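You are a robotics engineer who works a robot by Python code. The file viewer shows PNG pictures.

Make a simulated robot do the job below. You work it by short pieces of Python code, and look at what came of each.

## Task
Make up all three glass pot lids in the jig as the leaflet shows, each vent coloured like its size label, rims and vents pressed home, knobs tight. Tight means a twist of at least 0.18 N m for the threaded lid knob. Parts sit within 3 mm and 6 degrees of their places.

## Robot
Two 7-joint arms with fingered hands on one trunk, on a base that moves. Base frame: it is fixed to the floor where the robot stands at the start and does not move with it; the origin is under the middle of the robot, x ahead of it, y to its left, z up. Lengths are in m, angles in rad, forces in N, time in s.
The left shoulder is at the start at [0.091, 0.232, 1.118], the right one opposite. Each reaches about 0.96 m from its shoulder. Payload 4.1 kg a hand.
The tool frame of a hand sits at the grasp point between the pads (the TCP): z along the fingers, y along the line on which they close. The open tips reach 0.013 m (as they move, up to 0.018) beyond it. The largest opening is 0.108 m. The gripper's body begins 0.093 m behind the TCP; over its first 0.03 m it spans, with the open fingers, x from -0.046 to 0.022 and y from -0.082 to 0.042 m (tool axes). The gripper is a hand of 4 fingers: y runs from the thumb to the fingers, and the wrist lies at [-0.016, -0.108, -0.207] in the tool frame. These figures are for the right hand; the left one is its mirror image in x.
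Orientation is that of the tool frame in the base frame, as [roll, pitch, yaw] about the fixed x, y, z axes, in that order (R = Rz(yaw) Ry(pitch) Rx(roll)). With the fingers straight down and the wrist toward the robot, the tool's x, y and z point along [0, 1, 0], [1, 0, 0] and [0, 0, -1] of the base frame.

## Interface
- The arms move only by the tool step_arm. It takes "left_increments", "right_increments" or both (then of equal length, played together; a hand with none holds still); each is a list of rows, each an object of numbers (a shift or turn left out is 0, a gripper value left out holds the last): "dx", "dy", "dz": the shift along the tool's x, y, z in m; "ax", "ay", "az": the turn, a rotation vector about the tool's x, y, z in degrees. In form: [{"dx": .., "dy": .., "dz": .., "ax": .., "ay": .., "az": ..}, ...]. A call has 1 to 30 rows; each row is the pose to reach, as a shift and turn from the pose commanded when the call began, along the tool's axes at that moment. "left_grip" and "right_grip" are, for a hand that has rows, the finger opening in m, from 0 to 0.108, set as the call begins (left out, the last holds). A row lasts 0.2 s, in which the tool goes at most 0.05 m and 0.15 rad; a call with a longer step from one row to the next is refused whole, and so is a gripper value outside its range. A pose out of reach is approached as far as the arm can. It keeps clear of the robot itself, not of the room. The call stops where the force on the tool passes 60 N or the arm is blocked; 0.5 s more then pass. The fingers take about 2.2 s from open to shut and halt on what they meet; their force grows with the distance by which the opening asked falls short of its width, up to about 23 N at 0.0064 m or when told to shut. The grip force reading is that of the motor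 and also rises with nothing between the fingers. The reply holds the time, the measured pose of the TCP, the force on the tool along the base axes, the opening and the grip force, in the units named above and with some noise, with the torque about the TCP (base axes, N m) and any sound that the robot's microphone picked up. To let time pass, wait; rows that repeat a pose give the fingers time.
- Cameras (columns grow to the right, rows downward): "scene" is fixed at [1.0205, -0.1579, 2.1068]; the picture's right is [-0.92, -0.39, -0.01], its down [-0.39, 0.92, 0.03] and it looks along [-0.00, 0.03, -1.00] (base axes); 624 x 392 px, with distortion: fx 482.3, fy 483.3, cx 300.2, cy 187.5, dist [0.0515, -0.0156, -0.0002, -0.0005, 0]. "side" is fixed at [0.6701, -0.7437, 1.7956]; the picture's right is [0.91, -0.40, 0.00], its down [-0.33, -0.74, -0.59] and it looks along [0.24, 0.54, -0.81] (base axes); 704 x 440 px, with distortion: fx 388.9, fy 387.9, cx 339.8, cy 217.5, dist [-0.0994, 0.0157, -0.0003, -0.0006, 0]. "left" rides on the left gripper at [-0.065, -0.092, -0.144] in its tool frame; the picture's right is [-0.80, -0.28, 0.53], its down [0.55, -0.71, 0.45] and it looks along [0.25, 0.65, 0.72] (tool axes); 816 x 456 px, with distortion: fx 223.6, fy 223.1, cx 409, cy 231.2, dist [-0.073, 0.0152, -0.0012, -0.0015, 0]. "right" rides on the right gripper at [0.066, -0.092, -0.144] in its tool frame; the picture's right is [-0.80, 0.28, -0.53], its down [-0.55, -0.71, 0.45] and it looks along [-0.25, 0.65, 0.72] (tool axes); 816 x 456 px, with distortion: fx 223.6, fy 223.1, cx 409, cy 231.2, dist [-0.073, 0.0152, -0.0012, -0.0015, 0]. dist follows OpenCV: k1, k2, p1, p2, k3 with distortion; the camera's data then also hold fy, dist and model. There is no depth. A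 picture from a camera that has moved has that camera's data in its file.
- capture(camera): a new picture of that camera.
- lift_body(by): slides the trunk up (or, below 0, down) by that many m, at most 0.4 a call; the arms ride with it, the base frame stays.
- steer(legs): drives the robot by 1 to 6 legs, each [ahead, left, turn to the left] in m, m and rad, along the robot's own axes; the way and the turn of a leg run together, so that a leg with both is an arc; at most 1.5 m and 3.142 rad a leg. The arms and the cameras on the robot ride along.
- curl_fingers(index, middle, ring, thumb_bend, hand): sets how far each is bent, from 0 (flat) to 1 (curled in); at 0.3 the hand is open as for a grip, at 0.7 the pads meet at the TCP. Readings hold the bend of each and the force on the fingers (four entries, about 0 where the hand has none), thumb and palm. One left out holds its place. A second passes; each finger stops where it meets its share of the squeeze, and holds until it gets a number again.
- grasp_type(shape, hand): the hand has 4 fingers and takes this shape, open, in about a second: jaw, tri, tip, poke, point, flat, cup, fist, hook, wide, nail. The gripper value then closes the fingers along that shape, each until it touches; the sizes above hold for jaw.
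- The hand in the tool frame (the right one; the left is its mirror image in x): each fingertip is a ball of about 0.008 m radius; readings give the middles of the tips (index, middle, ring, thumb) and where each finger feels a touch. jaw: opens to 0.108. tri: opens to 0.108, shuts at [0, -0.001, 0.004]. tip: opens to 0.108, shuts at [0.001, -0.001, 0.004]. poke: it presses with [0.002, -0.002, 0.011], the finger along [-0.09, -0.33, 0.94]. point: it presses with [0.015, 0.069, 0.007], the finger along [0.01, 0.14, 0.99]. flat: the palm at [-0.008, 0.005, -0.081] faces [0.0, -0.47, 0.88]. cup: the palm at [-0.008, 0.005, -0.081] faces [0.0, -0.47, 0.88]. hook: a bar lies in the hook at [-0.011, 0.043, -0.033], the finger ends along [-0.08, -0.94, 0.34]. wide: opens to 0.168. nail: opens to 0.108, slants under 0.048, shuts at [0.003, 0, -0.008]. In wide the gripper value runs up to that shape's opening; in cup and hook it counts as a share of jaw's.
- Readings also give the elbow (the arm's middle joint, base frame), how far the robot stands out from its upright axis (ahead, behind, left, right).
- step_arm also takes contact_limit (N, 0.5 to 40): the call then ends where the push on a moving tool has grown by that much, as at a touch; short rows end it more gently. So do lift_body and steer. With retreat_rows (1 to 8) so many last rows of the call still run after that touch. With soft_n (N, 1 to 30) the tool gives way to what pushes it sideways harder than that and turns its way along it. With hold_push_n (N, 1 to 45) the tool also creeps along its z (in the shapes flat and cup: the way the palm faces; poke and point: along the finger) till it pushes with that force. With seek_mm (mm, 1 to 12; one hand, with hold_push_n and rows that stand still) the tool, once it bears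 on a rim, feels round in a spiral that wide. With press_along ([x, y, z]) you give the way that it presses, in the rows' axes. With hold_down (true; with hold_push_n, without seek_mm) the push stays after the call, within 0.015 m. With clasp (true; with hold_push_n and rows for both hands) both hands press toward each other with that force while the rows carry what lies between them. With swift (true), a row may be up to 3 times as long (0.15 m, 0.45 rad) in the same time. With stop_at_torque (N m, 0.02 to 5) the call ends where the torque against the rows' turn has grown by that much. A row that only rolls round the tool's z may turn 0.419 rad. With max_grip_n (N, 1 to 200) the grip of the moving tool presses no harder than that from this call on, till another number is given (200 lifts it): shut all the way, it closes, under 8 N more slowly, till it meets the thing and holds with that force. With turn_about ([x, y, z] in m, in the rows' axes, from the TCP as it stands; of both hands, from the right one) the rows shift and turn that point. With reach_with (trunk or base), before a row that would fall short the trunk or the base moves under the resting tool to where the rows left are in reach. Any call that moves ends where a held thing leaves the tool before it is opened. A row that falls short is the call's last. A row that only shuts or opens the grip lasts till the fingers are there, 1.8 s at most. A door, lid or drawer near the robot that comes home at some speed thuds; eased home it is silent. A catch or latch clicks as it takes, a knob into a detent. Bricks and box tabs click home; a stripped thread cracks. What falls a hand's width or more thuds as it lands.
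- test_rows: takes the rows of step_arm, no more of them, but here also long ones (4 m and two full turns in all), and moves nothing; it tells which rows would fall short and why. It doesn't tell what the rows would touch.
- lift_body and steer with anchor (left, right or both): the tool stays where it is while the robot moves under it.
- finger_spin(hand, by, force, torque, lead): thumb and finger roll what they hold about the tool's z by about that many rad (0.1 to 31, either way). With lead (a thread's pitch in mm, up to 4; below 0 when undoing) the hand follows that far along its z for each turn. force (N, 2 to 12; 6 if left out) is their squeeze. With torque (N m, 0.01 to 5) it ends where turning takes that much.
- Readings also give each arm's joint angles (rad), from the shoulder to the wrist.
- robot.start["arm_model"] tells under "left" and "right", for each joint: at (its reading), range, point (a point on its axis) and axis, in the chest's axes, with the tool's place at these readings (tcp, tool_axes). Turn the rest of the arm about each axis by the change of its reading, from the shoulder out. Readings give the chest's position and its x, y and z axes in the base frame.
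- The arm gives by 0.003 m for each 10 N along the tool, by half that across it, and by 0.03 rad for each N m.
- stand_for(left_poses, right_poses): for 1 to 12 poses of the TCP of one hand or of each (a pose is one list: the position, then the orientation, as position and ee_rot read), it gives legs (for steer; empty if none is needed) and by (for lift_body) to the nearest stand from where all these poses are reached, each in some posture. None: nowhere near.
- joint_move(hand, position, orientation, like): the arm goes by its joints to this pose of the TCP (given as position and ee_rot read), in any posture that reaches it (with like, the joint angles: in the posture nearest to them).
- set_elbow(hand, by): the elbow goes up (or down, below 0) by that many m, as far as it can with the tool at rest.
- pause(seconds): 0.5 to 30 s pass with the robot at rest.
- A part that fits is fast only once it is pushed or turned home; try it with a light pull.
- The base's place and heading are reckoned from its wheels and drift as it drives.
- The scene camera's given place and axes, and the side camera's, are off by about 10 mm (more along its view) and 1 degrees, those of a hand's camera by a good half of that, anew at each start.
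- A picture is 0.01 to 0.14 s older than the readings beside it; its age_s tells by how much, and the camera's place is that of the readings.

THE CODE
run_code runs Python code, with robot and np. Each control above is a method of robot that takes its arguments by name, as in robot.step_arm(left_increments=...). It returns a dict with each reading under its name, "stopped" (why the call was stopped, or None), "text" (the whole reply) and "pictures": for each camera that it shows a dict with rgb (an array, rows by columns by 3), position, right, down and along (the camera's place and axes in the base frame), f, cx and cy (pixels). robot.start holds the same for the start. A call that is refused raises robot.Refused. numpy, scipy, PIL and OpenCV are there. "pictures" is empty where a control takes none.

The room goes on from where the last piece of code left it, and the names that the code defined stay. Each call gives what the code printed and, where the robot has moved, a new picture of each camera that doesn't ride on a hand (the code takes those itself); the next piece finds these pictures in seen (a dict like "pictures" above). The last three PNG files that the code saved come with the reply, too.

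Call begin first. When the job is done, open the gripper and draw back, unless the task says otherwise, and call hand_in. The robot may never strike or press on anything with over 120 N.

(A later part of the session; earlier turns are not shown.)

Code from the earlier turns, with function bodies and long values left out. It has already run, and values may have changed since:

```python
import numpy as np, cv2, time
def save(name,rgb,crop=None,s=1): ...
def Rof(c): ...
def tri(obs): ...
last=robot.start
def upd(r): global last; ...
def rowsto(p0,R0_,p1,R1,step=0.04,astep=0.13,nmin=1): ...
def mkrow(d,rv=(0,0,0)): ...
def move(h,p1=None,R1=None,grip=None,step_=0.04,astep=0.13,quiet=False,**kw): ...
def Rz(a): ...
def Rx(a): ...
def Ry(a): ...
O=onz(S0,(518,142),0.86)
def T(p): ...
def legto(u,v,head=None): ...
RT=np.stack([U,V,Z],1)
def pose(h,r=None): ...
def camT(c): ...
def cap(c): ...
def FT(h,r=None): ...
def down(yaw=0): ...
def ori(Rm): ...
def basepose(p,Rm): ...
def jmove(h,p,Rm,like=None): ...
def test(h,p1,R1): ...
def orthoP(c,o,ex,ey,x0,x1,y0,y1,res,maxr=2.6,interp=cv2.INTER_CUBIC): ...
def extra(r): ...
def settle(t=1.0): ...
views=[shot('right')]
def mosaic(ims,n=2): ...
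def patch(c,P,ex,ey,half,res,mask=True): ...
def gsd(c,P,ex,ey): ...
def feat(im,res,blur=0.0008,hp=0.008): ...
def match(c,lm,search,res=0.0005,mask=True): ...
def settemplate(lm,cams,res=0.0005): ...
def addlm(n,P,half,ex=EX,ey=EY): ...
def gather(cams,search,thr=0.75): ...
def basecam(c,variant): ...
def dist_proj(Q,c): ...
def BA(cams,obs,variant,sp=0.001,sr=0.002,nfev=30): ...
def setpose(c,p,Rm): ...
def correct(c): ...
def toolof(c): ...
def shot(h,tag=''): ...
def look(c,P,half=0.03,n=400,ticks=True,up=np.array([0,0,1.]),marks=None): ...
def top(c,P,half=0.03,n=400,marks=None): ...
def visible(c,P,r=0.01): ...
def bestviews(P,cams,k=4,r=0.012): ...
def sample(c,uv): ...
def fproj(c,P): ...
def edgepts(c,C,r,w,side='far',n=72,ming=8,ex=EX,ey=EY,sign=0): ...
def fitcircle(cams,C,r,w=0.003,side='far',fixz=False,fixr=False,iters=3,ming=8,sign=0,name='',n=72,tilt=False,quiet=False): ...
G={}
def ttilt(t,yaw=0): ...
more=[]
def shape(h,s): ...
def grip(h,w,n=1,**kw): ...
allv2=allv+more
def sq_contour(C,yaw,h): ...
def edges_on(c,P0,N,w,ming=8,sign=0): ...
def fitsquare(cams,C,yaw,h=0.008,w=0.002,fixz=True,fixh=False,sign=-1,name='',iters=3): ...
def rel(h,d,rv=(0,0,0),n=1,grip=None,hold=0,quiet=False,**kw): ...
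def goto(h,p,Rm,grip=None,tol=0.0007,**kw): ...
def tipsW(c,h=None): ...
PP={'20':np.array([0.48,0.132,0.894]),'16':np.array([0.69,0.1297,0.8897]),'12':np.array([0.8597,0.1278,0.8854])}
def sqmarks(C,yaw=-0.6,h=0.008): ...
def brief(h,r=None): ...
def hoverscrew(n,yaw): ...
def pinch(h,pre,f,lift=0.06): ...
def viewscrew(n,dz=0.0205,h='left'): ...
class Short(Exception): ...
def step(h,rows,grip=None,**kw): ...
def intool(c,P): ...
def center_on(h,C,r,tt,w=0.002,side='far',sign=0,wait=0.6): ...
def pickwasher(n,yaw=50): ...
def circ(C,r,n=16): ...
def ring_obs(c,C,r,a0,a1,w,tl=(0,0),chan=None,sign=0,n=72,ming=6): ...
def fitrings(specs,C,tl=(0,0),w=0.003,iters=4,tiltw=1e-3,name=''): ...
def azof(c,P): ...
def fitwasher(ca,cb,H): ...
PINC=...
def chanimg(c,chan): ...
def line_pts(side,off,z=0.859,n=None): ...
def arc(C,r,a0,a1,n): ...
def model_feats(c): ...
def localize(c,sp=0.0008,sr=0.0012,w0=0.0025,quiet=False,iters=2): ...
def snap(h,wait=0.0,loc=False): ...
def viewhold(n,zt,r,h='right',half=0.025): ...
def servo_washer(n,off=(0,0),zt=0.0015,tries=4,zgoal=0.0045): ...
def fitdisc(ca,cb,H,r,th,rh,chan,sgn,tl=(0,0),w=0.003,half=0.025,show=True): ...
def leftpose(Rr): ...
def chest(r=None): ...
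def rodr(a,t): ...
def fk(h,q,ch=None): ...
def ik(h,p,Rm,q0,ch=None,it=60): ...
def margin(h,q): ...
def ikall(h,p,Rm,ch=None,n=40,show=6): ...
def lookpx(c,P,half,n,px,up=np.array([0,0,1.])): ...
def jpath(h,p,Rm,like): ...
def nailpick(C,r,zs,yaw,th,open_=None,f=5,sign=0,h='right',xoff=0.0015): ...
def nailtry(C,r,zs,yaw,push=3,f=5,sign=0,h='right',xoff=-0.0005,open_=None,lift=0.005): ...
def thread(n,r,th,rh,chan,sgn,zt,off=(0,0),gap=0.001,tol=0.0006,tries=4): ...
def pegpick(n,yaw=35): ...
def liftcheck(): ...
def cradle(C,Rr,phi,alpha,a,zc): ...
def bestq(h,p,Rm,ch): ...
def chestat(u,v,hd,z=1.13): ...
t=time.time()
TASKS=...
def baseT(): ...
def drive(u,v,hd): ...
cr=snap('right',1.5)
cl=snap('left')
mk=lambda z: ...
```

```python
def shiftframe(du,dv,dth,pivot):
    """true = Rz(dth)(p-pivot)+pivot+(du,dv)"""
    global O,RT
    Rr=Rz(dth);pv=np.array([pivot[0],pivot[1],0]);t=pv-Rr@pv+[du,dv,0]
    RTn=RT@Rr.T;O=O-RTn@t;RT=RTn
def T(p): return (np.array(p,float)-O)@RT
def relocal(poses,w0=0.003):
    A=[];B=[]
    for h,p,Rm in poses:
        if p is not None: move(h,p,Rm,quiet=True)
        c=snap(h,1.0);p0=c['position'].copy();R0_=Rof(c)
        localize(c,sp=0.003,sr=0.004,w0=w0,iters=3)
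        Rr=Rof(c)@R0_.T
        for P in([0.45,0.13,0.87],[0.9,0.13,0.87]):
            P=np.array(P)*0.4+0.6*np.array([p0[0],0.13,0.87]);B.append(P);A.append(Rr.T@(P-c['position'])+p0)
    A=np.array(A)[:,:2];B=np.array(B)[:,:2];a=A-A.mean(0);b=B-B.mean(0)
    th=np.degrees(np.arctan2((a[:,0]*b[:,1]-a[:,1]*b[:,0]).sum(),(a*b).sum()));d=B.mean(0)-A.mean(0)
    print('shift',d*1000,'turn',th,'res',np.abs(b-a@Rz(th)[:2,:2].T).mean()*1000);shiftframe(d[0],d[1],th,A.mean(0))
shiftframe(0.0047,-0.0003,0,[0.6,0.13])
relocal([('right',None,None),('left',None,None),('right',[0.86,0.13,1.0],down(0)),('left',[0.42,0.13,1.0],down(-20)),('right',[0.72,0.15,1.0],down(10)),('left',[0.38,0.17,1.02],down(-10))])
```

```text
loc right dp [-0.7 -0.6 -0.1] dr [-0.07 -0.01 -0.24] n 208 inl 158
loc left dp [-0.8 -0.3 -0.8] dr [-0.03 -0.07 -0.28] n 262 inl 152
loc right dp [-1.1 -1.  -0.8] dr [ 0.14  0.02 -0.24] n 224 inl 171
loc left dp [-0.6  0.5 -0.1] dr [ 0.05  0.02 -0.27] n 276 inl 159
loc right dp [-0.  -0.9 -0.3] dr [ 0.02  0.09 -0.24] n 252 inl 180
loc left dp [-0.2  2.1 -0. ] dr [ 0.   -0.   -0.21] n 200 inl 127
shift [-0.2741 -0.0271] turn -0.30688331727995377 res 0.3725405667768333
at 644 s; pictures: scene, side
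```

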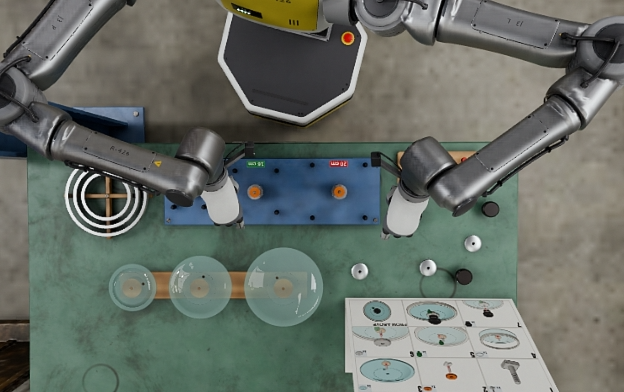

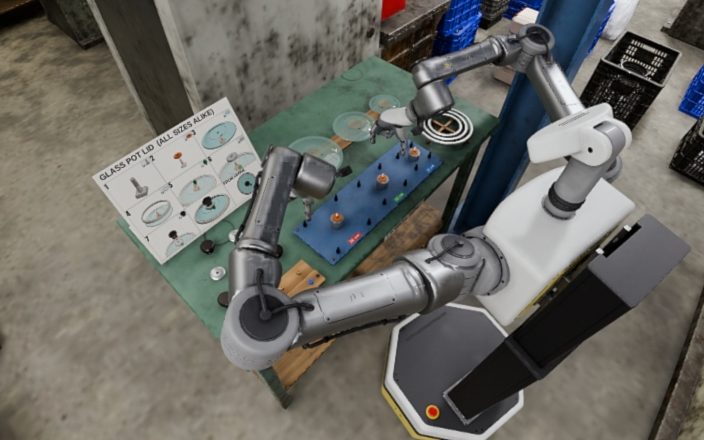

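```python
for n,r_ in(('g20',0.099),('g16',0.079),('g12',0.059)):
    vs=bestviews(G[n][0],allv2,12,0.02)
    a=fitcircle(vs,G[n][0],r_,0.002,side='far',ming=4,n=144,name=n+' far',fixr=True)
    b=fitcircle(vs,G[n][0]-[0,0,0.003],r_,0.002,side='near',ming=4,n=144,name=n+' near',fixr=True)
ims=[]
for n,dz in(('g20',0.019),('g16',0.015),('g12',0.011)):
    P=G[n][0]*[1,1,0]+[0,0,0.8785+dz]
    for c in bestviews(P,allv2,3,0.03): ims.append(top(c,P,0.039,390))
save('a.png',mosaic(ims,3))
cs=more[:3]+views[:3]
for r_ in(0.102,0.082,0.062):
    fitcircle(cs,[1.0679,0.1355,0.875],r_-0.008,0.002,side='near',name='inner top',n=144,sign=1)
save('b.png',mosaic([look(more[2],[1.0,0.06,0.868],0.04,600,marks=np.r_[circ([1.0679,0.1355,0.875],0.102,72),circ([1.0679,0.1355,0.863],0.102,72)]),look(more[3],[1.0,0.06,0.868],0.04,600,marks=np.r_[circ([1.0679,0.1355,0.875],0.102,72),circ([1.0679,0.1355,0.863],0.102,72)])]))
```

```text
g20 far [0.622  0.3701 0.8788] r 0.0990 views 12 n 766 med 0.17 mm tilt 
g20 near [0.6221 0.3705 0.8756] r 0.0990 views 12 n 610 med 0.17 mm tilt 
g16 far [0.8323 0.368  0.8784] r 0.0790 views 12 n 835 med 0.17 mm tilt 
g16 near [0.8324 0.3682 0.8755] r 0.0790 views 12 n 702 med 0.14 mm tilt 
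g12 far [1.002  0.3655 0.8792] r 0.0590 views 12 n 714 med 0.16 mm tilt 
g12 near [1.0022 0.366  0.8759] r 0.0590 views 12 n 733 med 0.13 mm tilt 
inner top [1.0646 0.1357 0.8753] r 0.0936 views 6 n 220 med 0.14 mm tilt 
inner top [1.0645 0.1356 0.8754] r 0.0736 views 6 n 245 med 0.14 mm tilt 
inner top [1.0645 0.1355 0.8755] r 0.0537 views 6 n 279 med 0.15 mm tilt
at 644 s; pictures: a.png, b.png
```

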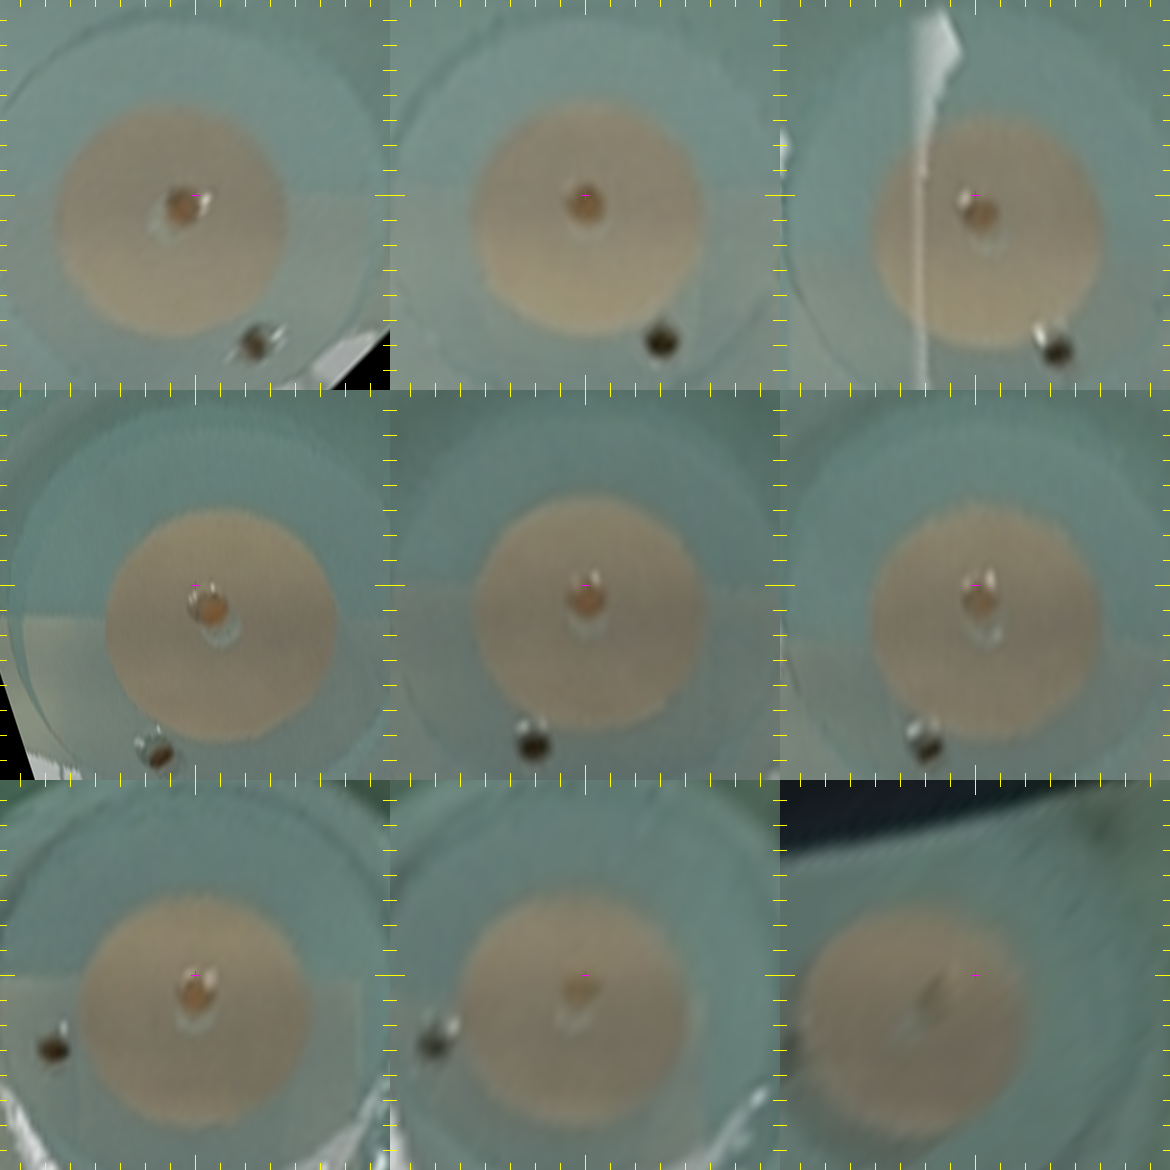

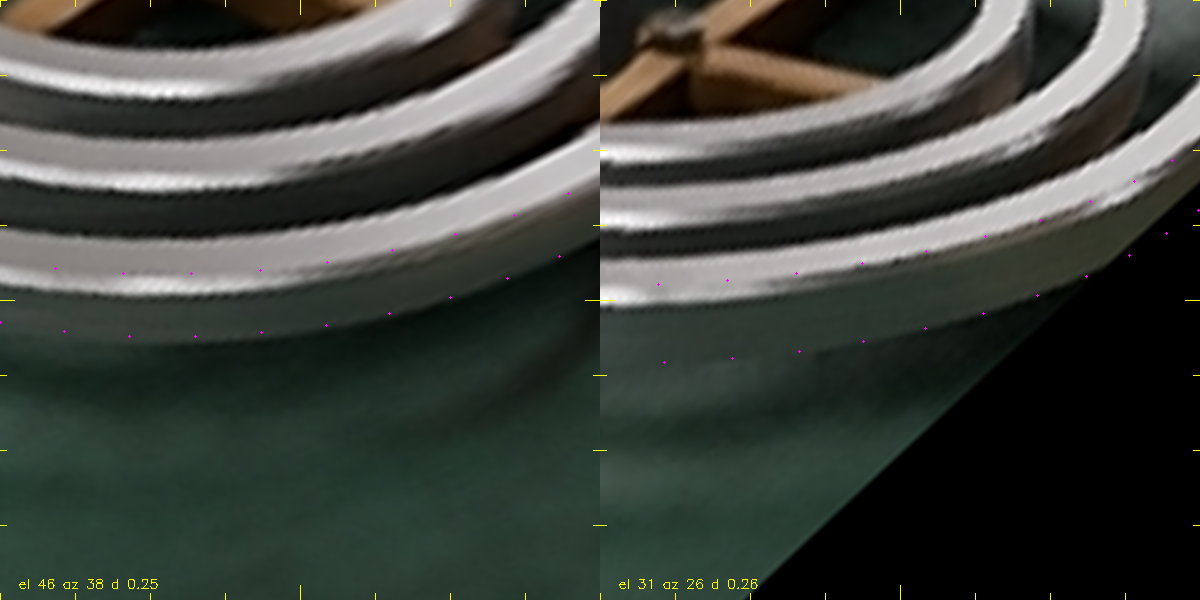

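```python
import re,ast
def cmdpose(h):
    def tips(d):
        t=robot.test_rows(**{h+'_increments':[mkrow(d)]})['text']; m=re.search(r'\(base frame\): (\[\[.*?\]\])',t); return T(np.array(ast.literal_eval(m.group(1))))
    x=(tips((1.0,0,0))-tips((-1.0,0,0))).mean(0)/2;a=tips((0,1.0,0));b=tips((0,-1.0,0));y=(a-b).mean(0)/2
    u_,s_,vt=np.linalg.svd(np.stack([x,y,np.cross(x,y)],1));Rm=u_@vt
    return ((a+b)/2-np.array(last[h+'_fingertips'])@Rm.T).mean(0),Rm
def step2(rl,rr,gl=None,gr=None,**kw):
    a=dict(left_increments=rl,right_increments=rr)
    if gl is not None:a['left_grip']=float(gl)
    if gr is not None:a['right_grip']=float(gr)
    r=upd(robot.step_arm(**a,**kw))
    if 'out of reach' in r['text']: brief('left');brief('right');print(r['left_joint angles'],r['right_joint angles']);raise Short('fell short')
    if r['stopped'] and 'contact_limit' not in kw: brief('left');brief('right');raise Short(r['stopped'])
    return r
def move2(tg,step_=0.03,astep=0.1,g=None,hold=0,dry=False,quiet=False,**kw):
    cur={h:cmdpose(h) for h in tg}
    n=max(len(rowsto(*cur[h],*tg[h],step_,astep)) for h in tg)
    rows={h:rowsto(*cur[h],*tg[h],9,9,nmin=n) for h in tg}
    for h in rows: rows[h]+=[rows[h][-1]]*hold
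    t=robot.test_rows(left_increments=rows['left'],right_increments=rows['right'])['text']
    if 'every row is in reach' not in t or dry:
        print(t[:500])
        if dry: return
        raise Short('test')
    r=step2(rows['left'],rows['right'],g,g,**kw)
    if not quiet or r['stopped']: brief('left');brief('right')
    return r
for h in('left','right'):
    p,Rm=cmdpose(h);print(p,ori(Rm),pose(h)[0],ori(pose(h)[1]))
GC=np.array([0.622,0.3703])
move2(cradle(GC,0.108,-4,22,0.055,0.96),g=0.094)
move2(cradle(GC,0.108,-4,22,0.055,0.905))
print(last['left_joint angles'],last['right_joint angles']);print(last['left_fingertips'],last['right_fingertips'])
cr=snap('right',0.7);cl=snap('left')
save('a.png',np.vstack([cr['rgb'],cl['rgb']]),s=1.3)
pl,Rl=toolof(cl);pr,Rr=toolof(cr)
kn=np.array([[0.028,0.005,-0.04],[0.028,0.035,-0.04],[0.01,0.008,-0.034],[0.01,0.035,-0.035]])
save('b.png',mosaic([look(cr,pl+[0,0,0.02],0.07,600,marks=np.r_[tipsW(cl),pl+kn@Rl.T]),look(cr,pr+[0,0,0.02],0.07,600,marks=np.r_[tipsW(cr),pr+(kn*[-1,1,1])@Rr.T])]))
```

```text
[0.3822 0.174  1.0197] [ -0.14   0.03 -10.18] [0.3825 0.1714 1.0213] [ -0.26   0.   -10.21]
[0.7219 0.1496 0.9981] [ 0.16 -0.03  9.7 ] [0.7194 0.1501 0.9974] [0.26 0.   9.5 ]
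left t 646.8 p [0.5283 0.3794 0.9613] ori [  0.03 -21.77  -4.08] F [ 0.7 -0.5  0.2] T [ 0.02  0.03 -0.05] w 0.0981 gf 0.1 stop 
right t 646.8 p [0.7151 0.3643 0.9641] ori [-0.09 21.94 -3.85] F [-0.7 -0.4  0.3] T [ 0.04 -0.01 -0.01] w 0.0946 gf 0.1 stop 
left t 647.9 p [0.5272 0.3797 0.9081] ori [  0.32 -21.77  -4.31] F [-1.1 -0.2 -0.4] T [ 0.    0.01 -0.01] w 0.0981 gf 0.1 stop 
right t 647.9 p [0.7162 0.3653 0.9101] ori [ 0.09 22.12 -3.79] F [-0.4  0.3  0.8] T [ 0.03 -0.01  0.03] w 0.0946 gf 0.1 stop 
[1.232, 1.244, -1.278, 1.532, -1.792, 0.717, -2.143] [1.435, 0.522, -1.264, 1.115, -1.819, 0.808, -2.253]
[[-0.0001, 0.0551, 0.0049], [0.0088, -0.0039, -0.0508], [0.027, -0.0065, -0.0596], [0.0063, -0.0547, 0.0025]] [[0.0004, 0.0538, 0.0052], [-0.0101, -0.0037, -0.0505], [-0.0271, -0.009, -0.0594], [-0.0057, -0.055, 0.0028]]
at 649 s; pictures: scene, side, a.png, b.png
```

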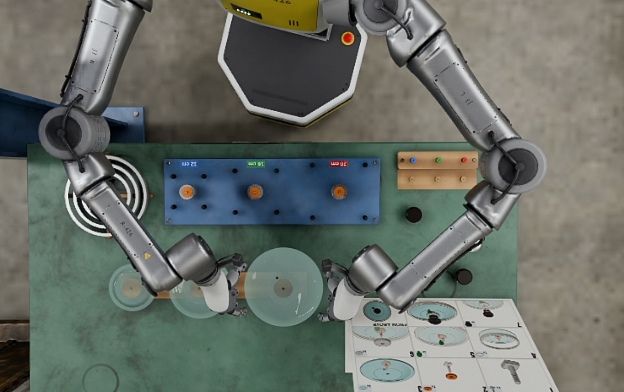

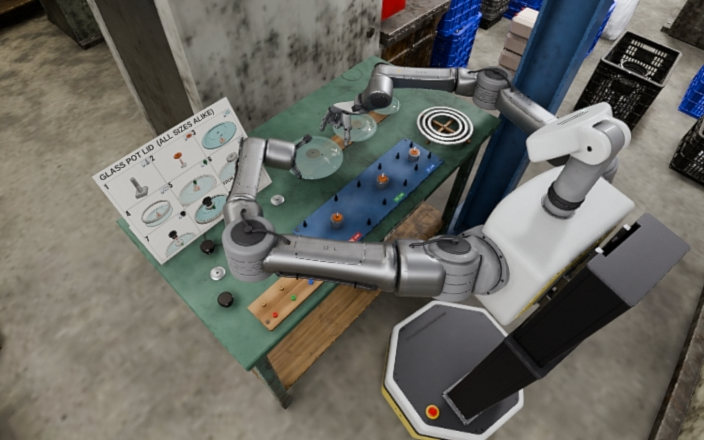

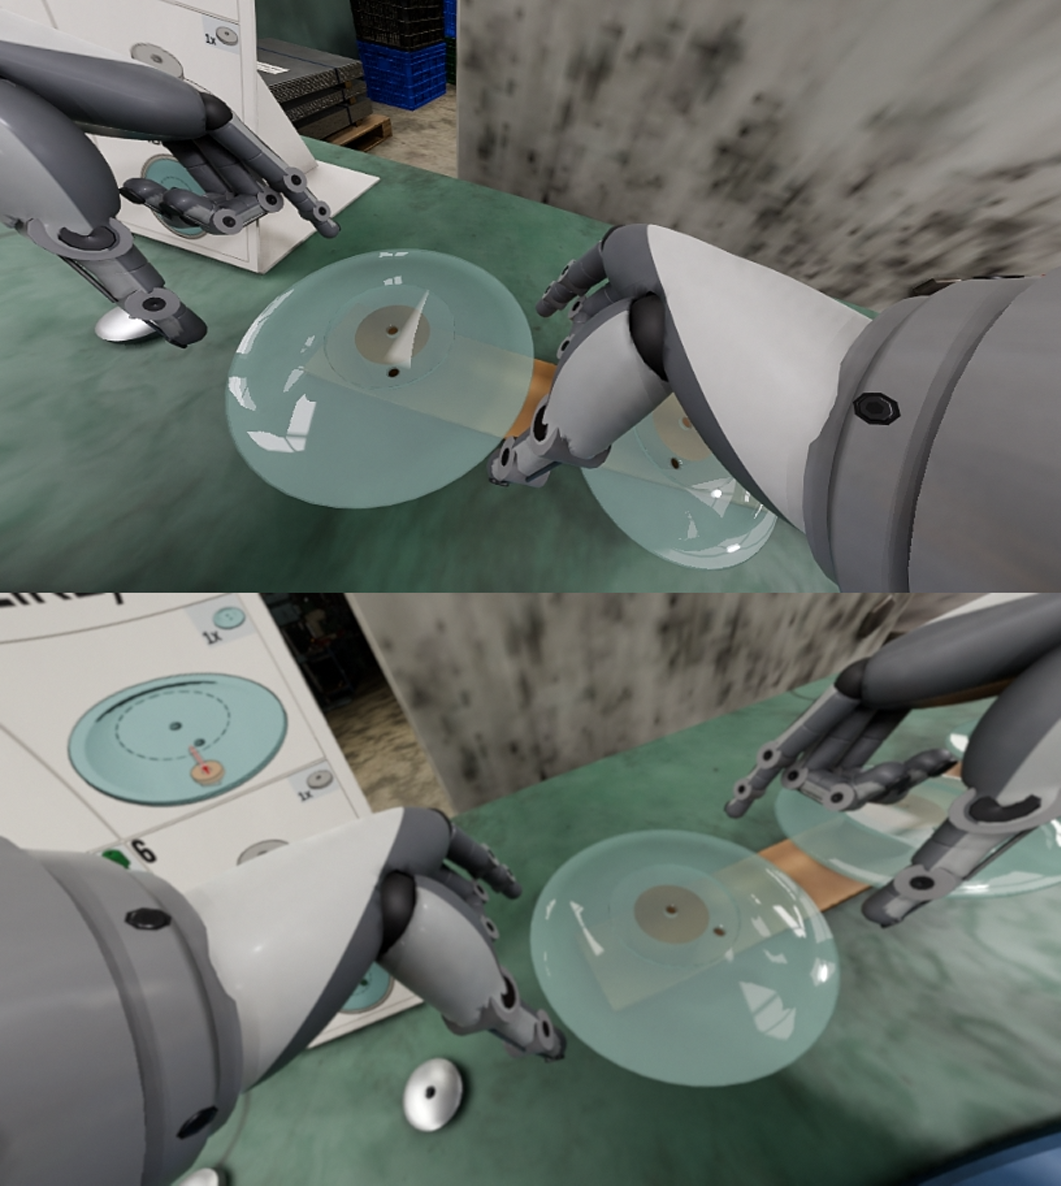

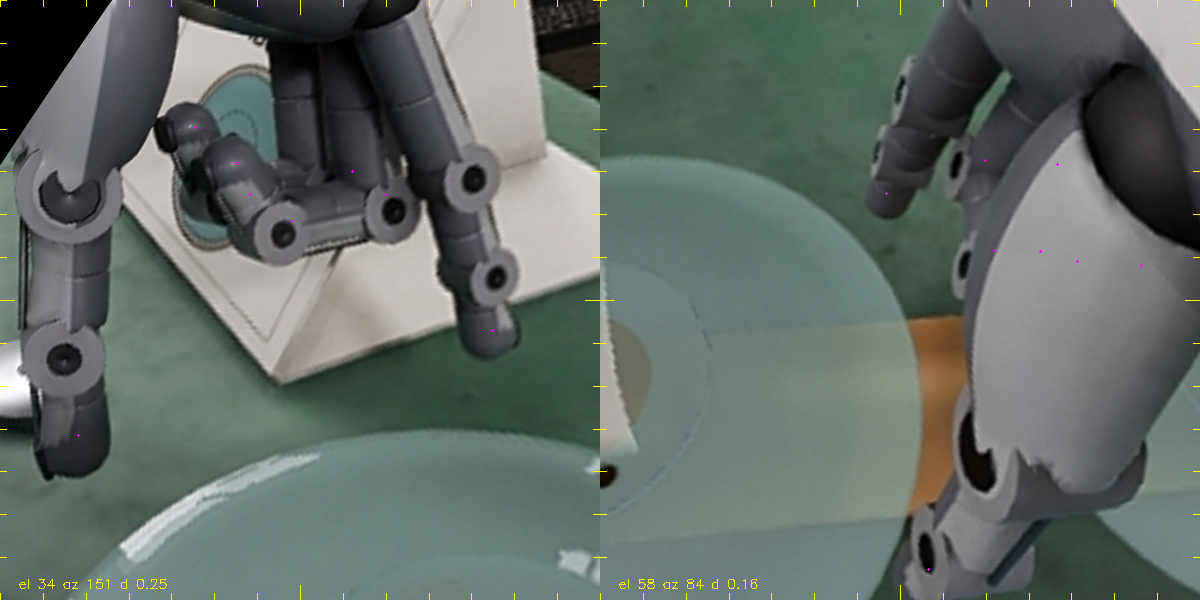

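```python
import inspect
brief('left');brief('right')
print(last.keys())
```

```text
left t 648.6 p [0.5272 0.3803 0.9078] ori [  0.15 -21.72  -4.13] F [-0.1  0.6  0.5] T [0.   0.   0.01] w 0.0981 gf 0.1 stop 
right t 648.6 p [0.7161 0.3658 0.9099] ori [-0.03 22.12 -3.85] F [ 0.4  0.5 -0.6] T [-0.02  0.01 -0.02] w 0.0946 gf 0.1 stop 
dict_keys(['stopped', 'text', 'time_s', 'left_position', 'left_ee_rot', 'left_ft_force', 'left_mean force', 'left_wrist_torque', 'left_gripper_width', 'left_gripper_force', 'left_shape', 'left_bend', 'left_finger forces', 'left_fingertips', 'left_joint angles', 'left_elbow', 'right_position', 'right_ee_rot', 'right_ft_force', 'right_mean force', 'right_wrist_torque', 'right_gripper_width', 'right_gripper_force', 'right_shape', 'right_bend', 'right_finger forces', 'right_fingertips', 'right_joint angles', 'right_elbow', 'trunk travel left (down, up)', 'robot x, y, heading', 'stands out', 'chest position', 'chest axes', 'pictures'])
at 649 s; pictures: none, as the robot has not moved
```

```python
cl=snap('left');cr=snap('right')
save('a.png',np.vstack([cl['rgb'],cr['rgb']])) if len(inspect.signature(save).parameters)==2 else None
```

```text
at 649 s; pictures: none, as the robot has not moved
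```

```python
cl=snap('left');cr=snap('right')
GC=np.array([0.622,0.3703])
mk=np.vstack([circ([*GC,0.879],0.099,90) if len(inspect.signature(circ).parameters)>2 else circ([*GC,0.879],0.099)])
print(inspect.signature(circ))
save('a.png',mosaic([look(cl,[*GC,0.877],0.13,600,marks=np.vstack([mk,tipsW(cl),tipsW(cr)])),look(cr,[*GC,0.877],0.13,600,marks=np.vstack([mk,tipsW(cl),tipsW(cr)]))]))
save('b.png',np.vstack([cl['rgb'],cr['rgb']]))
print(tipsW(cl),tipsW(cr))
print(fitcircle([cl,cr],[*GC,0.879],0.099,0.003,'far',fixz=True,fixr=True,ming=4,n=144))
print(fitcircle([cr],[*GC,0.879],0.099,0.003,'far',fixz=True,fixr=True,ming=4,n=144))
print(fitcircle([cl],[*GC,0.879],0.099,0.003,'far',fixz=True,fixr=True,ming=4,n=144))
```

```text
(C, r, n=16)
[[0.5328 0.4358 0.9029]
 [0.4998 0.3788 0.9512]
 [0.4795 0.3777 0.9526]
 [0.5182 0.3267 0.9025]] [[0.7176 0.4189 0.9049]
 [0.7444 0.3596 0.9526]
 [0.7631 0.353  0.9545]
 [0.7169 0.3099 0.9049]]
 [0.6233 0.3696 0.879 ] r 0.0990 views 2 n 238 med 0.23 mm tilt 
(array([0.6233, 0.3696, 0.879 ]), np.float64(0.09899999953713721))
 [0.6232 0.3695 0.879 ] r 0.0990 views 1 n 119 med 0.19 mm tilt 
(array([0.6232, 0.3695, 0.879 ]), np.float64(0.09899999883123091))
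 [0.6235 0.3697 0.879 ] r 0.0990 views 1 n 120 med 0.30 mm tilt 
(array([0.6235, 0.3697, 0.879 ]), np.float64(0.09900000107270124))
at 649 s; pictures: a.png, b.png
```

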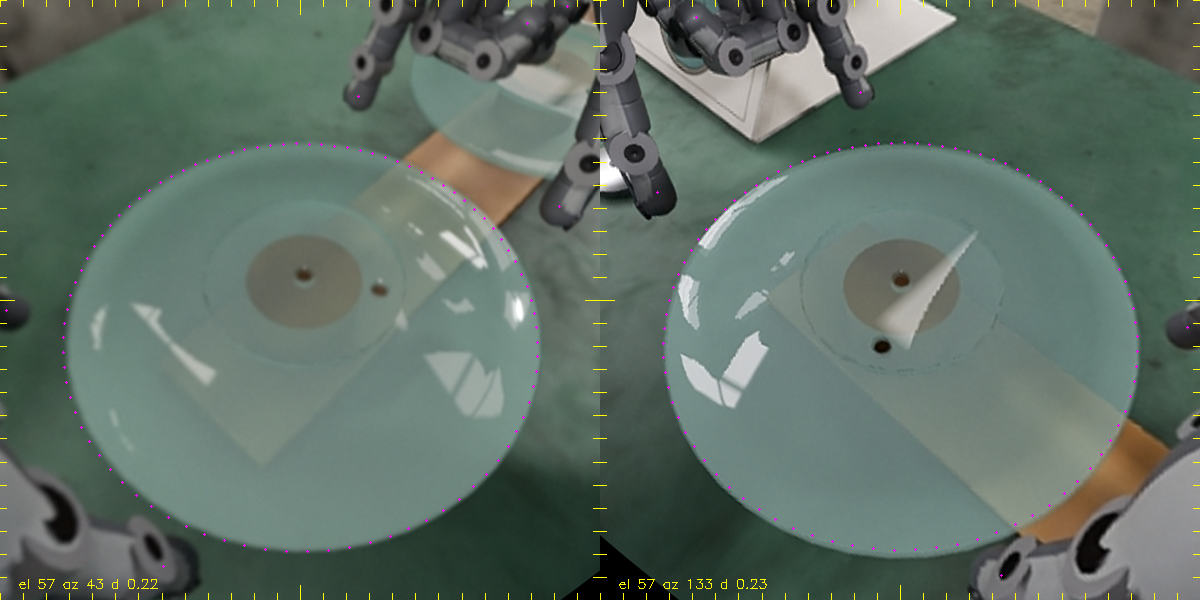

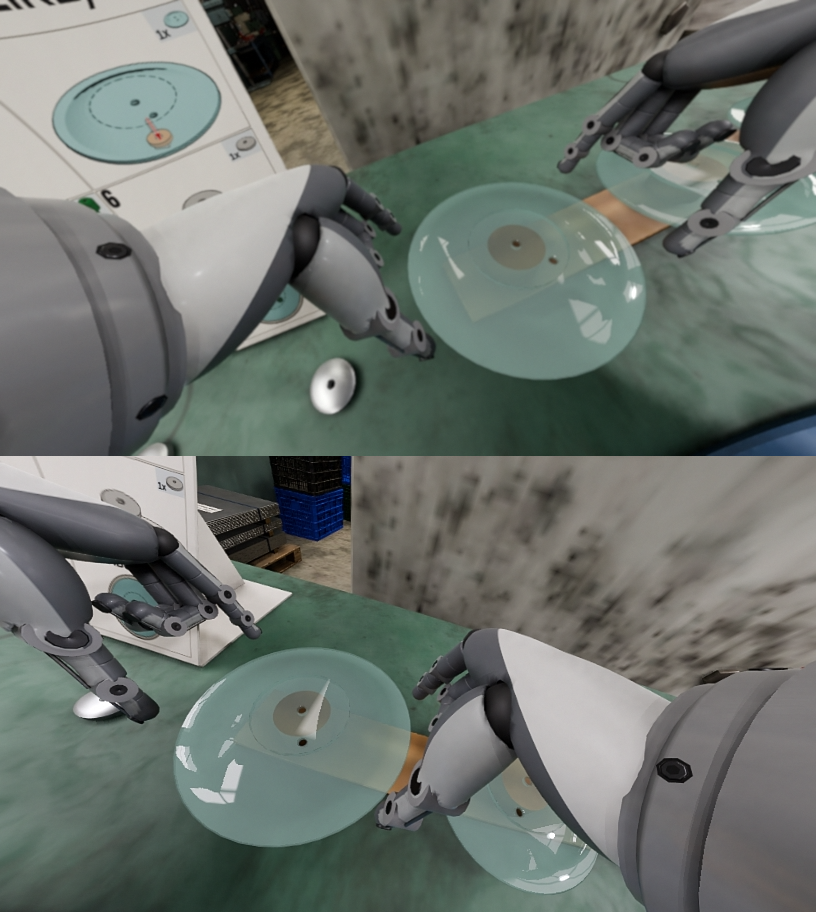

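```python
def tipsT(h): 
    t=np.array(last[h+'_fingertips']); return t[0],t[3]
def cradle2(C,Rr,phi,alpha,zc,tp=None,beta=0):
    out={}
    for h,s in(('right',1),('left',-1)):
        ti,tt=tipsT(h) if tp is None else tp[h]
        R0=Ry(s*alpha)@down(0)
        d=R0@(ti-tt)
        # level the chord and turn it along +v
        R0=Rx(-np.degrees(np.arctan2(d[2],d[1])))@R0; d=R0@(ti-tt)
        R0=Rz(np.degrees(np.arctan2(d[0],d[1])))@R0
        Rm=Rz(phi)@R0; a=np.linalg.norm(ti-tt)/2
        mid=np.array([C[0],C[1],zc])+Rz(phi)@np.array([s*np.sqrt(Rr**2-a*a),0,0])
        out[h]=(mid-Rm@((ti+tt)/2),Rm)
    return out
def tipsB(h,cmd=False):
    p,Rm=cmdpose(h) if cmd else pose(h); return p+np.array(last[h+'_fingertips'])@Rm.T
def show(C):
    for h in('left','right'):
        t=tipsB(h)[[0,3]]
        print(h,'r',np.linalg.norm(t[:,:2]-np.array(C)[:2],axis=1).round(4),'z',t[:,2].round(4),'az',np.degrees(np.arctan2(*(t[:,:2]-np.array(C)[:2]).T[::-1])).round(0),'F',(RT.T@np.array(last.get(h+'_mean force',last[h+'_ft_force']))).round(2),'ff',last[h+'_finger forces'],'w',last[h+'_gripper_width'])
GC=np.array([0.6233,0.3696])
TP={h:tipsT(h) for h in('left','right')}
print(TP)
tg=cradle2(GC,0.111,-4,22,0.895,TP)
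for h in tg: print(h,tg[h][0],ori(tg[h][1]))
move2(tg,0.01,0.05,hold=3); show(GC)
cl=snap('left');cr=snap('right')
print(fitcircle([cl,cr],[*GC,0.879],0.099,0.003,'far',fixz=True,fixr=True,ming=4,n=144))
for c in(cl,cr): print(np.linalg.norm(tipsW(c)[[0,3],:2]-GC,axis=1))
```

```text
{'left': (array([-0.0001,  0.0551,  0.0049]), array([ 0.0063, -0.0547,  0.0025])), 'right': (array([0.0004, 0.0538, 0.0052]), array([-0.0057, -0.055 ,  0.0028]))}
right [0.7189 0.3636 0.8997] [-0.03 22.   -7.46]
left [0.5286 0.3761 0.8996] [ -0.1 -22.   -0.4]
left t 650.4 p [0.5277 0.3787 0.8987] ori [  0.03 -21.89  -0.52] F [ 0.9 -0.4  0.7] T [ 0.01 -0.03 -0.01] w 0.0981 gf 0.0 stop 
right t 650.4 p [0.7215 0.3633 0.9009] ori [-0.03 22.12 -7.46] F [-0.6 -0.1  0. ] T [ 0.02 -0.01  0.03] w 0.0946 gf 0.0 stop 
left r [0.1132 0.1109] z [0.8942 0.894 ] az [ 145. -156.] F [-0.26 -0.26  0.11] ff [0.1, 0.0, 0.1, 0.0, 0.1, 0.0] w 0.0981
right r [0.1133 0.1134] z [0.8962 0.8962] az [ 25. -33.] F [ 0.11 -0.11 -0.18] ff [0.1, 0.0, 0.0, 0.0, 0.1, 0.1] w 0.0946
 [0.6235 0.3703 0.879 ] r 0.0990 views 2 n 239 med 0.35 mm tilt 
(array([0.6235, 0.3703, 0.879 ]), np.float64(0.09899998400948054))
[0.1136 0.1115]
[0.1125 0.1126]
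at 650 s; pictures: scene, side
```

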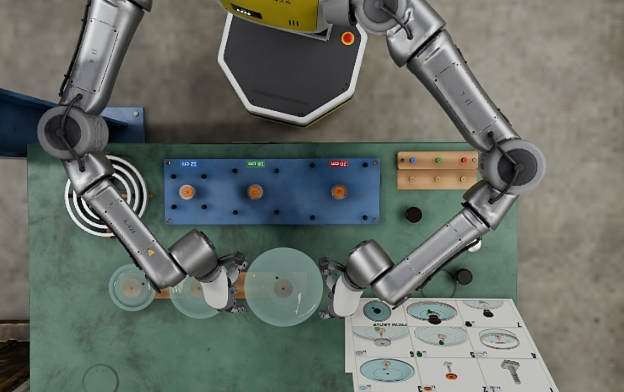

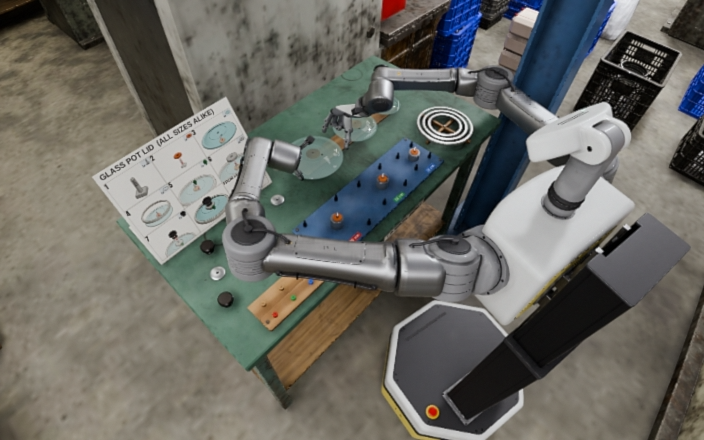

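```python
tg=cradle2(GC,0.1095,-4,22,0.874,TP)
move2(tg,0.005,0.05,hold=3,contact_limit=2.5); show(GC)
cl=snap('left');cr=snap('right')
print(fitcircle([cl,cr],[*GC,0.879],0.099,0.003,'far',fixz=True,fixr=True,ming=4,n=144))
for c in(cl,cr): print(np.linalg.norm(tipsW(c)[[0,3],:2]-GC,axis=1),tipsW(c)[[0,3],2])
save('a.png',mosaic([look(cl,[0.74,0.365,0.885],0.08,600),look(cr,[0.51,0.378,0.885],0.08,600)]))
```

```text
left t 652.1 p [0.5288 0.3759 0.878 ] ori [  0.03 -21.89  -0.52] F [ 0.6 -0.4 -0.2] T [ 0.01 -0.    0.01] w 0.0981 gf 0.1 stop 
right t 652.1 p [0.7168 0.3623 0.879 ] ori [-0.03 22.12 -7.46] F [-0.3  0.2  0.8] T [-0.01  0.    0.02] w 0.0946 gf 0.0 stop 
left r [0.1107 0.111 ] z [0.8735 0.8733] az [ 146. -154.] F [-0.11 -0.11 -0.12] ff [0.0, 0.0, 0.0, 0.1, 0.0, 0.1] w 0.0981
right r [0.1085 0.1099] z [0.8743 0.8743] az [ 25. -35.] F [-0.19  0.09  0.01] ff [0.1, 0.1, 0.0, 0.0, 0.0, 0.0] w 0.0946
 [0.6229 0.3704 0.879 ] r 0.0990 views 2 n 243 med 0.27 mm tilt 
(array([0.6229, 0.3704, 0.879 ]), np.float64(0.09900000329533697))
[0.1106 0.1107] [0.8733 0.8731]
[0.1083 0.1094] [0.8733 0.8734]
at 652 s; pictures: scene, side, a.png
```

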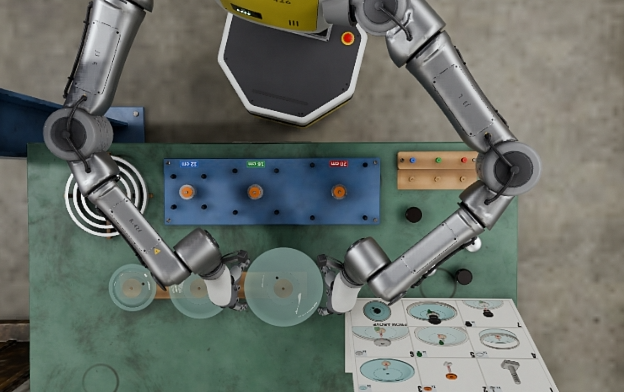

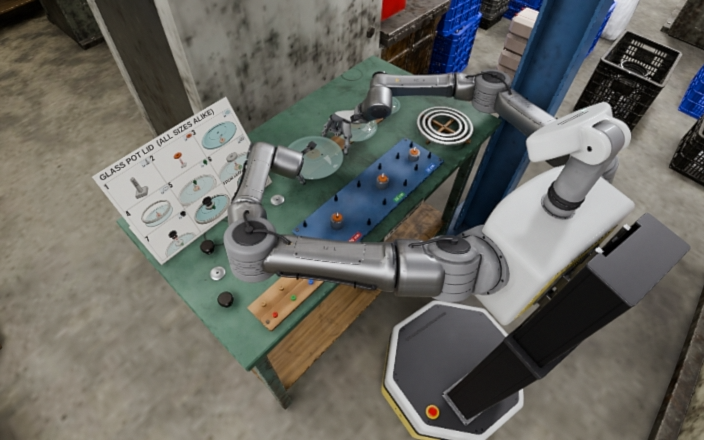

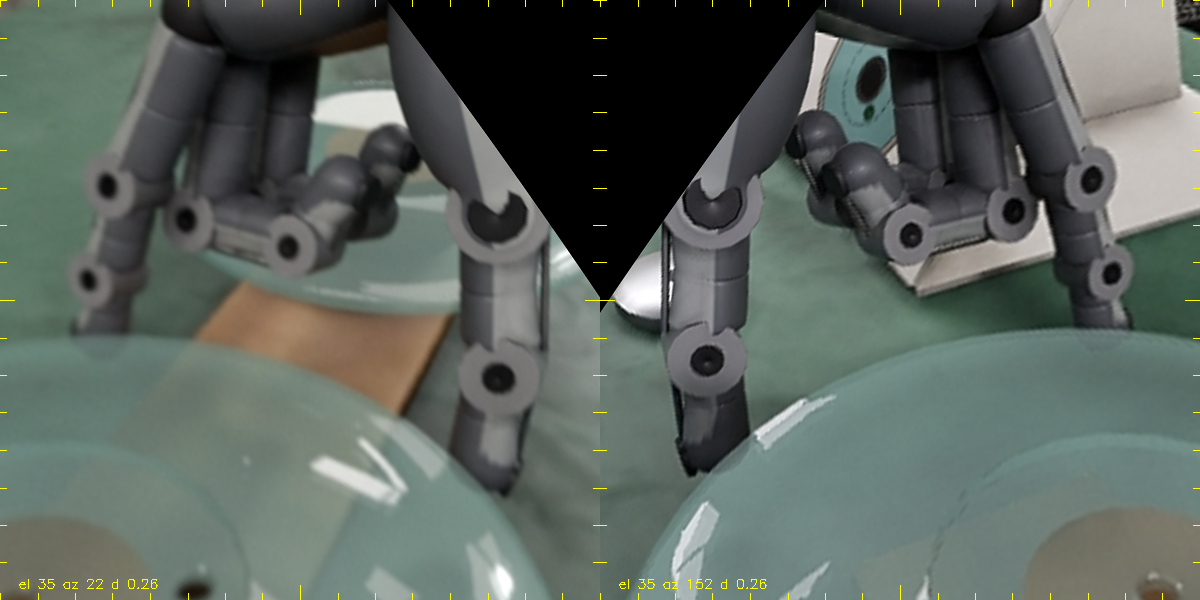

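```python
GC=np.array([0.6230,0.3702])
tg=cradle2(GC,0.1070,-4,22,0.864,TP)
move2(tg,0.003,0.05,hold=3,contact_limit=2.5,quiet=True); show(GC)
for Rr in(0.1055,0.1040):
    tg=cradle2(GC,Rr,-4,22,0.864,TP)
    move2(tg,0.001,0.05,hold=3,contact_limit=3,quiet=True); print(Rr); show(GC)
    if abs(last['left_mean force'][0])+abs(last['left_mean force'][1])>1.2: break
cl=snap('left');cr=snap('right')
print(fitcircle([cl,cr],[*GC,0.879],0.099,0.003,'far',fixz=True,fixr=True,ming=4,n=144))
save('a.png',mosaic([look(cl,[0.74,0.365,0.885],0.08,600),look(cr,[0.51,0.378,0.885],0.08,600)]))
```

```text
left r [0.1071 0.1072] z [0.8634 0.8632] az [ 145. -153.] F [-0.22  0.09  0.02] ff [0.1, 0.1, 0.1, 0.0, 0.1, 0.0] w 0.0981
right r [0.1046 0.1059] z [0.8646 0.8646] az [ 27. -36.] F [-0.04 -0.06  0.03] ff [0.0, 0.0, 0.1, 0.0, 0.0, 0.0] w 0.0946
0.1055
left r [0.1059 0.1052] z [0.8644 0.8642] az [ 144. -153.] F [0.09 0.05 0.27] ff [0.1, 0.0, 0.0, 0.0, 0.1, 0.0] w 0.0981
right r [0.1038 0.1057] z [0.8646 0.8646] az [ 26. -36.] F [ 0.2   0.11 -0.11] ff [0.0, 0.0, 0.0, 0.1, 0.0, 0.1] w 0.0946
0.104
left r [0.1028 0.1017] z [0.8642 0.8644] az [ 146. -154.] F [-2.07  0.19 -0.12] ff [1.6, 0.1, 0.1, 0.0, 1.7, 0.1] w 0.0912
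right r [0.1041 0.1044] z [0.8658 0.8641] az [ 27. -36.] F [ 1.4  -0.12  0.17] ff [0.8, 0.1, 0.0, 0.0, 0.6, 0.0] w 0.0941
 [0.6237 0.3699 0.879 ] r 0.0990 views 2 n 244 med 0.31 mm tilt 
(array([0.6237, 0.3699, 0.879 ]), np.float64(0.09900000380593468))
at 656 s; pictures: scene, side, a.png
```

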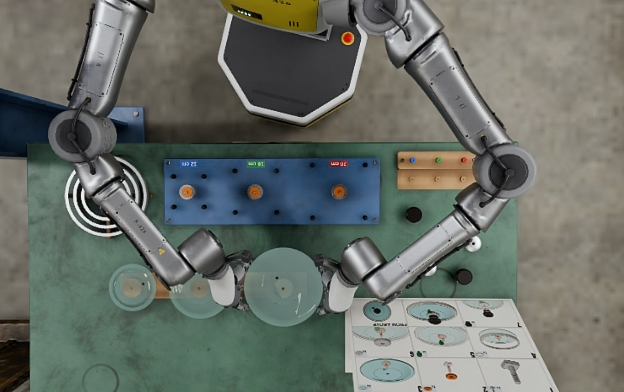

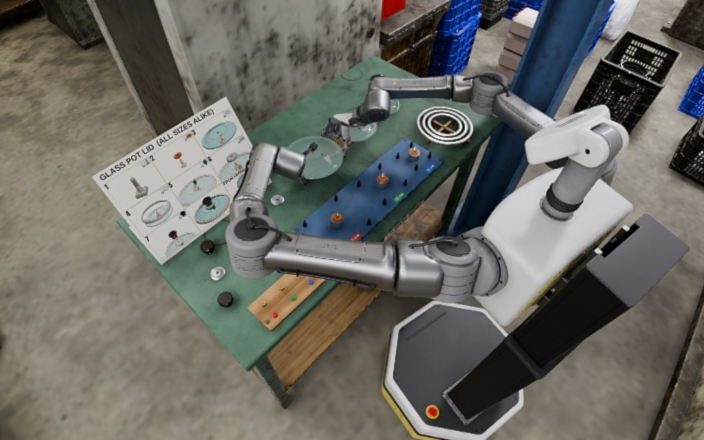

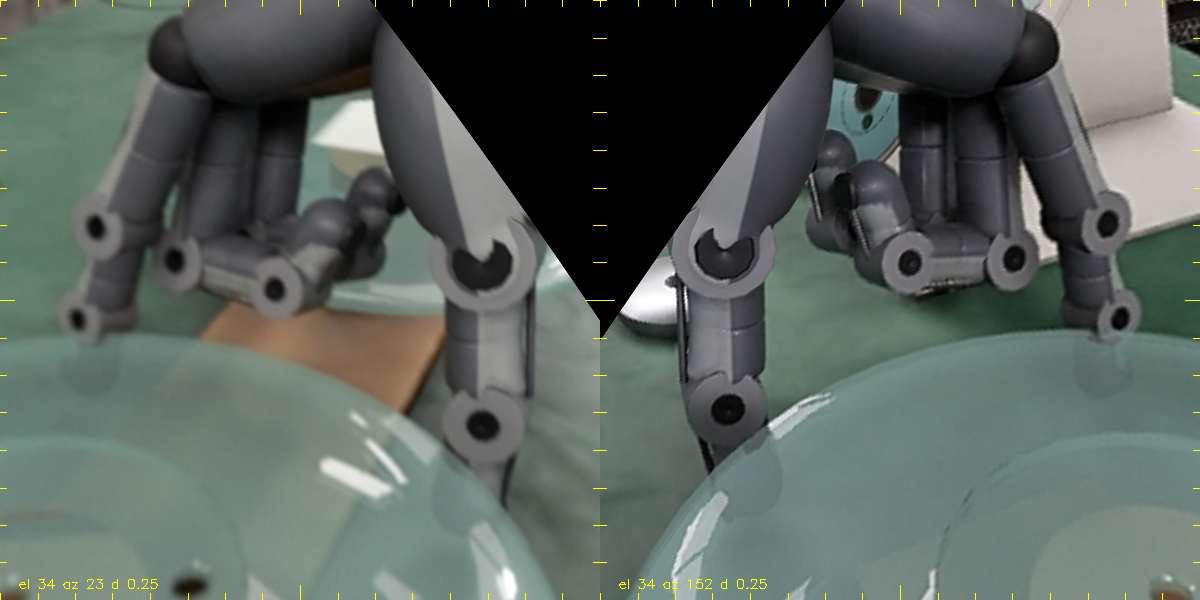

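```python
print(tipsT('left'),tipsT('right'))
for Rr in(0.1030,0.1020,0.1010):
    tg=cradle2(GC,Rr,-4,22,0.864,TP)
    move2(tg,0.001,0.05,hold=3,quiet=True); print(Rr); show(GC); print(tipsT('left'),tipsT('right'))
    if np.linalg.norm(last['left_mean force'][:2])>5: break
print(last['text'])
```

```text
(array([0.0014, 0.05  , 0.0045]), array([ 0.006 , -0.0513,  0.0024])) (array([0.0001, 0.0541, 0.0033]), array([-0.0057, -0.055 ,  0.0028]))
0.103
left r [0.1039 0.1033] z [0.8648 0.8654] az [ 145. -153.] F [-1.79  0.14  0.28] ff [1.4, 0.1, 0.1, 0.1, 0.6, 0.0] w 0.0952
right r [0.1051 0.1059] z [0.8636 0.8631] az [ 28. -37.] F [ 1.88 -0.22 -0.3 ] ff [1.7, 0.1, 0.0, 0.0, 1.4, 0.0] w 0.098
(array([0.0004, 0.0542, 0.005 ]), array([ 0.0063, -0.053 ,  0.0022])) (array([-0.0004,  0.0566,  0.0053]), array([-0.0072, -0.0567,  0.0031]))
0.102
left r [0.1028 0.1028] z [0.8645 0.8639] az [ 145. -152.] F [-4.55  0.65  0.06] ff [2.2, 0.0, 0.1, 0.0, 1.3, 0.0] w 0.0907
right r [0.1039 0.1015] z [0.8637 0.8633] az [ 26. -34.] F [5.46 0.53 0.23] ff [4.5, 0.0, 0.0, 0.0, 3.3, 0.1] w 0.0944
(array([0.001 , 0.0534, 0.004 ]), array([ 0.006 , -0.0537,  0.0029])) (array([-0.0009,  0.0526,  0.0047]), array([-0.0056, -0.0499,  0.0033]))
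0.101
left r [0.1024 0.1016] z [0.865  0.8651] az [ 146. -154.] F [-6.36  0.68 -0.82] ff [3.8, 0.1, 0.0, 0.0, 4.2, 0.0] w 0.0865
right r [0.1025 0.1013] z [0.8638 0.8635] az [ 27. -35.] F [ 6.44 -0.71 -0.01] ff [2.3, 0.0, 0.0, 0.1, 3.5, 0.0] w 0.0923
(array([0.0015, 0.051 , 0.0041]), array([ 0.0066, -0.0522,  0.0018])) (array([-0.0008,  0.0517,  0.0045]), array([-0.0056, -0.0523,  0.0032]))
time_s: 660.9
left_position: [0.8938, 0.1099, 0.8693]
left_ee_rot: [3.141, 0.382, -2.745]
left_ft_force: [-5.6, -2.4, -1.5]
left_mean force: [-6.11, -1.89, -0.82]
left_wrist_torque: [0.05, -0.03, 0.0]
left_gripper_width: 0.0865
left_gripper_force: 0.4
left_shape: tip
left_bend: [0.37, 0.95, 0.97, 0.38]
left_finger forces: [3.8, 0.1, 0.0, 0.0, 4.2, 0.0]
left_fingertips: [[0.0015, 0.051, 0.0041], [0.0093, -0.0048, -0.054], [0.0265, -0.0069, -0.0629], [0.0066, -0.0522, 0.0018]]
left_touch: [[-0.0054, 0.0488, -0.0067], -, -, [-0.0009, -0.0513, -0.0112]]
left_joint angles: [1.25, 1.206, -1.347, 1.562, -1.939, 0.705, -1.929]
left_elbow: [0.6888, -0.3026, 1.152]
right_position: [1.0557, 0.1661, 0.8684]
right_ee_rot: [-3.138, -0.383, -2.865]
right_ft_force: [5.5, 2.3, -0.1]
right_mean force: [6.2, 1.89, -0.01]
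right_wrist_torque: [-0.06, 0.02, 0.05]
right_gripper_width: 0.0923
right_gripper_force: 1.4
right_shape: tip
right_bend: [0.36, 0.97, 0.99, 0.36]
right_finger forces: [2.3, 0.0, 0.0, 0.1, 3.5, 0.0]
right_fingertips: [[-0.0008, 0.0517, 0.0045], [-0.0102, -0.0037, -0.0575], [-0.027, -0.0057, -0.0657], [-0.0056, -0.0523, 0.0032]]
right_touch: [[0.0046, 0.0488, -0.0048], -, -, [0.0005, -0.0499, -0.0092]]
right_joint angles: [1.428, 0.49, -1.326, 1.119, -1.904, 0.775, -2.103]
right_elbow: [1.4731, -0.0517, 1.1111]
left joints allow a turn about the tool's z of: [0.349, -2.618]
right joints allow a turn about the tool's z of: [1.396, -0.349]
trunk travel left (down, up): [-0.633, 0.307]
robot x, y, heading: [1.2582, -0.5572, 1.718]
stands out: [0.812, 0.289, 0.605, 0.36]
chest position: [1.2567, -0.556, 1.1268]
chest axes: [[-0.1479, 0.989, -0.0055], [-0.989, -0.1479, -0.0015], [-0.0022, 0.0052, 1.0]]
at 661 s; pictures: scene, side
```

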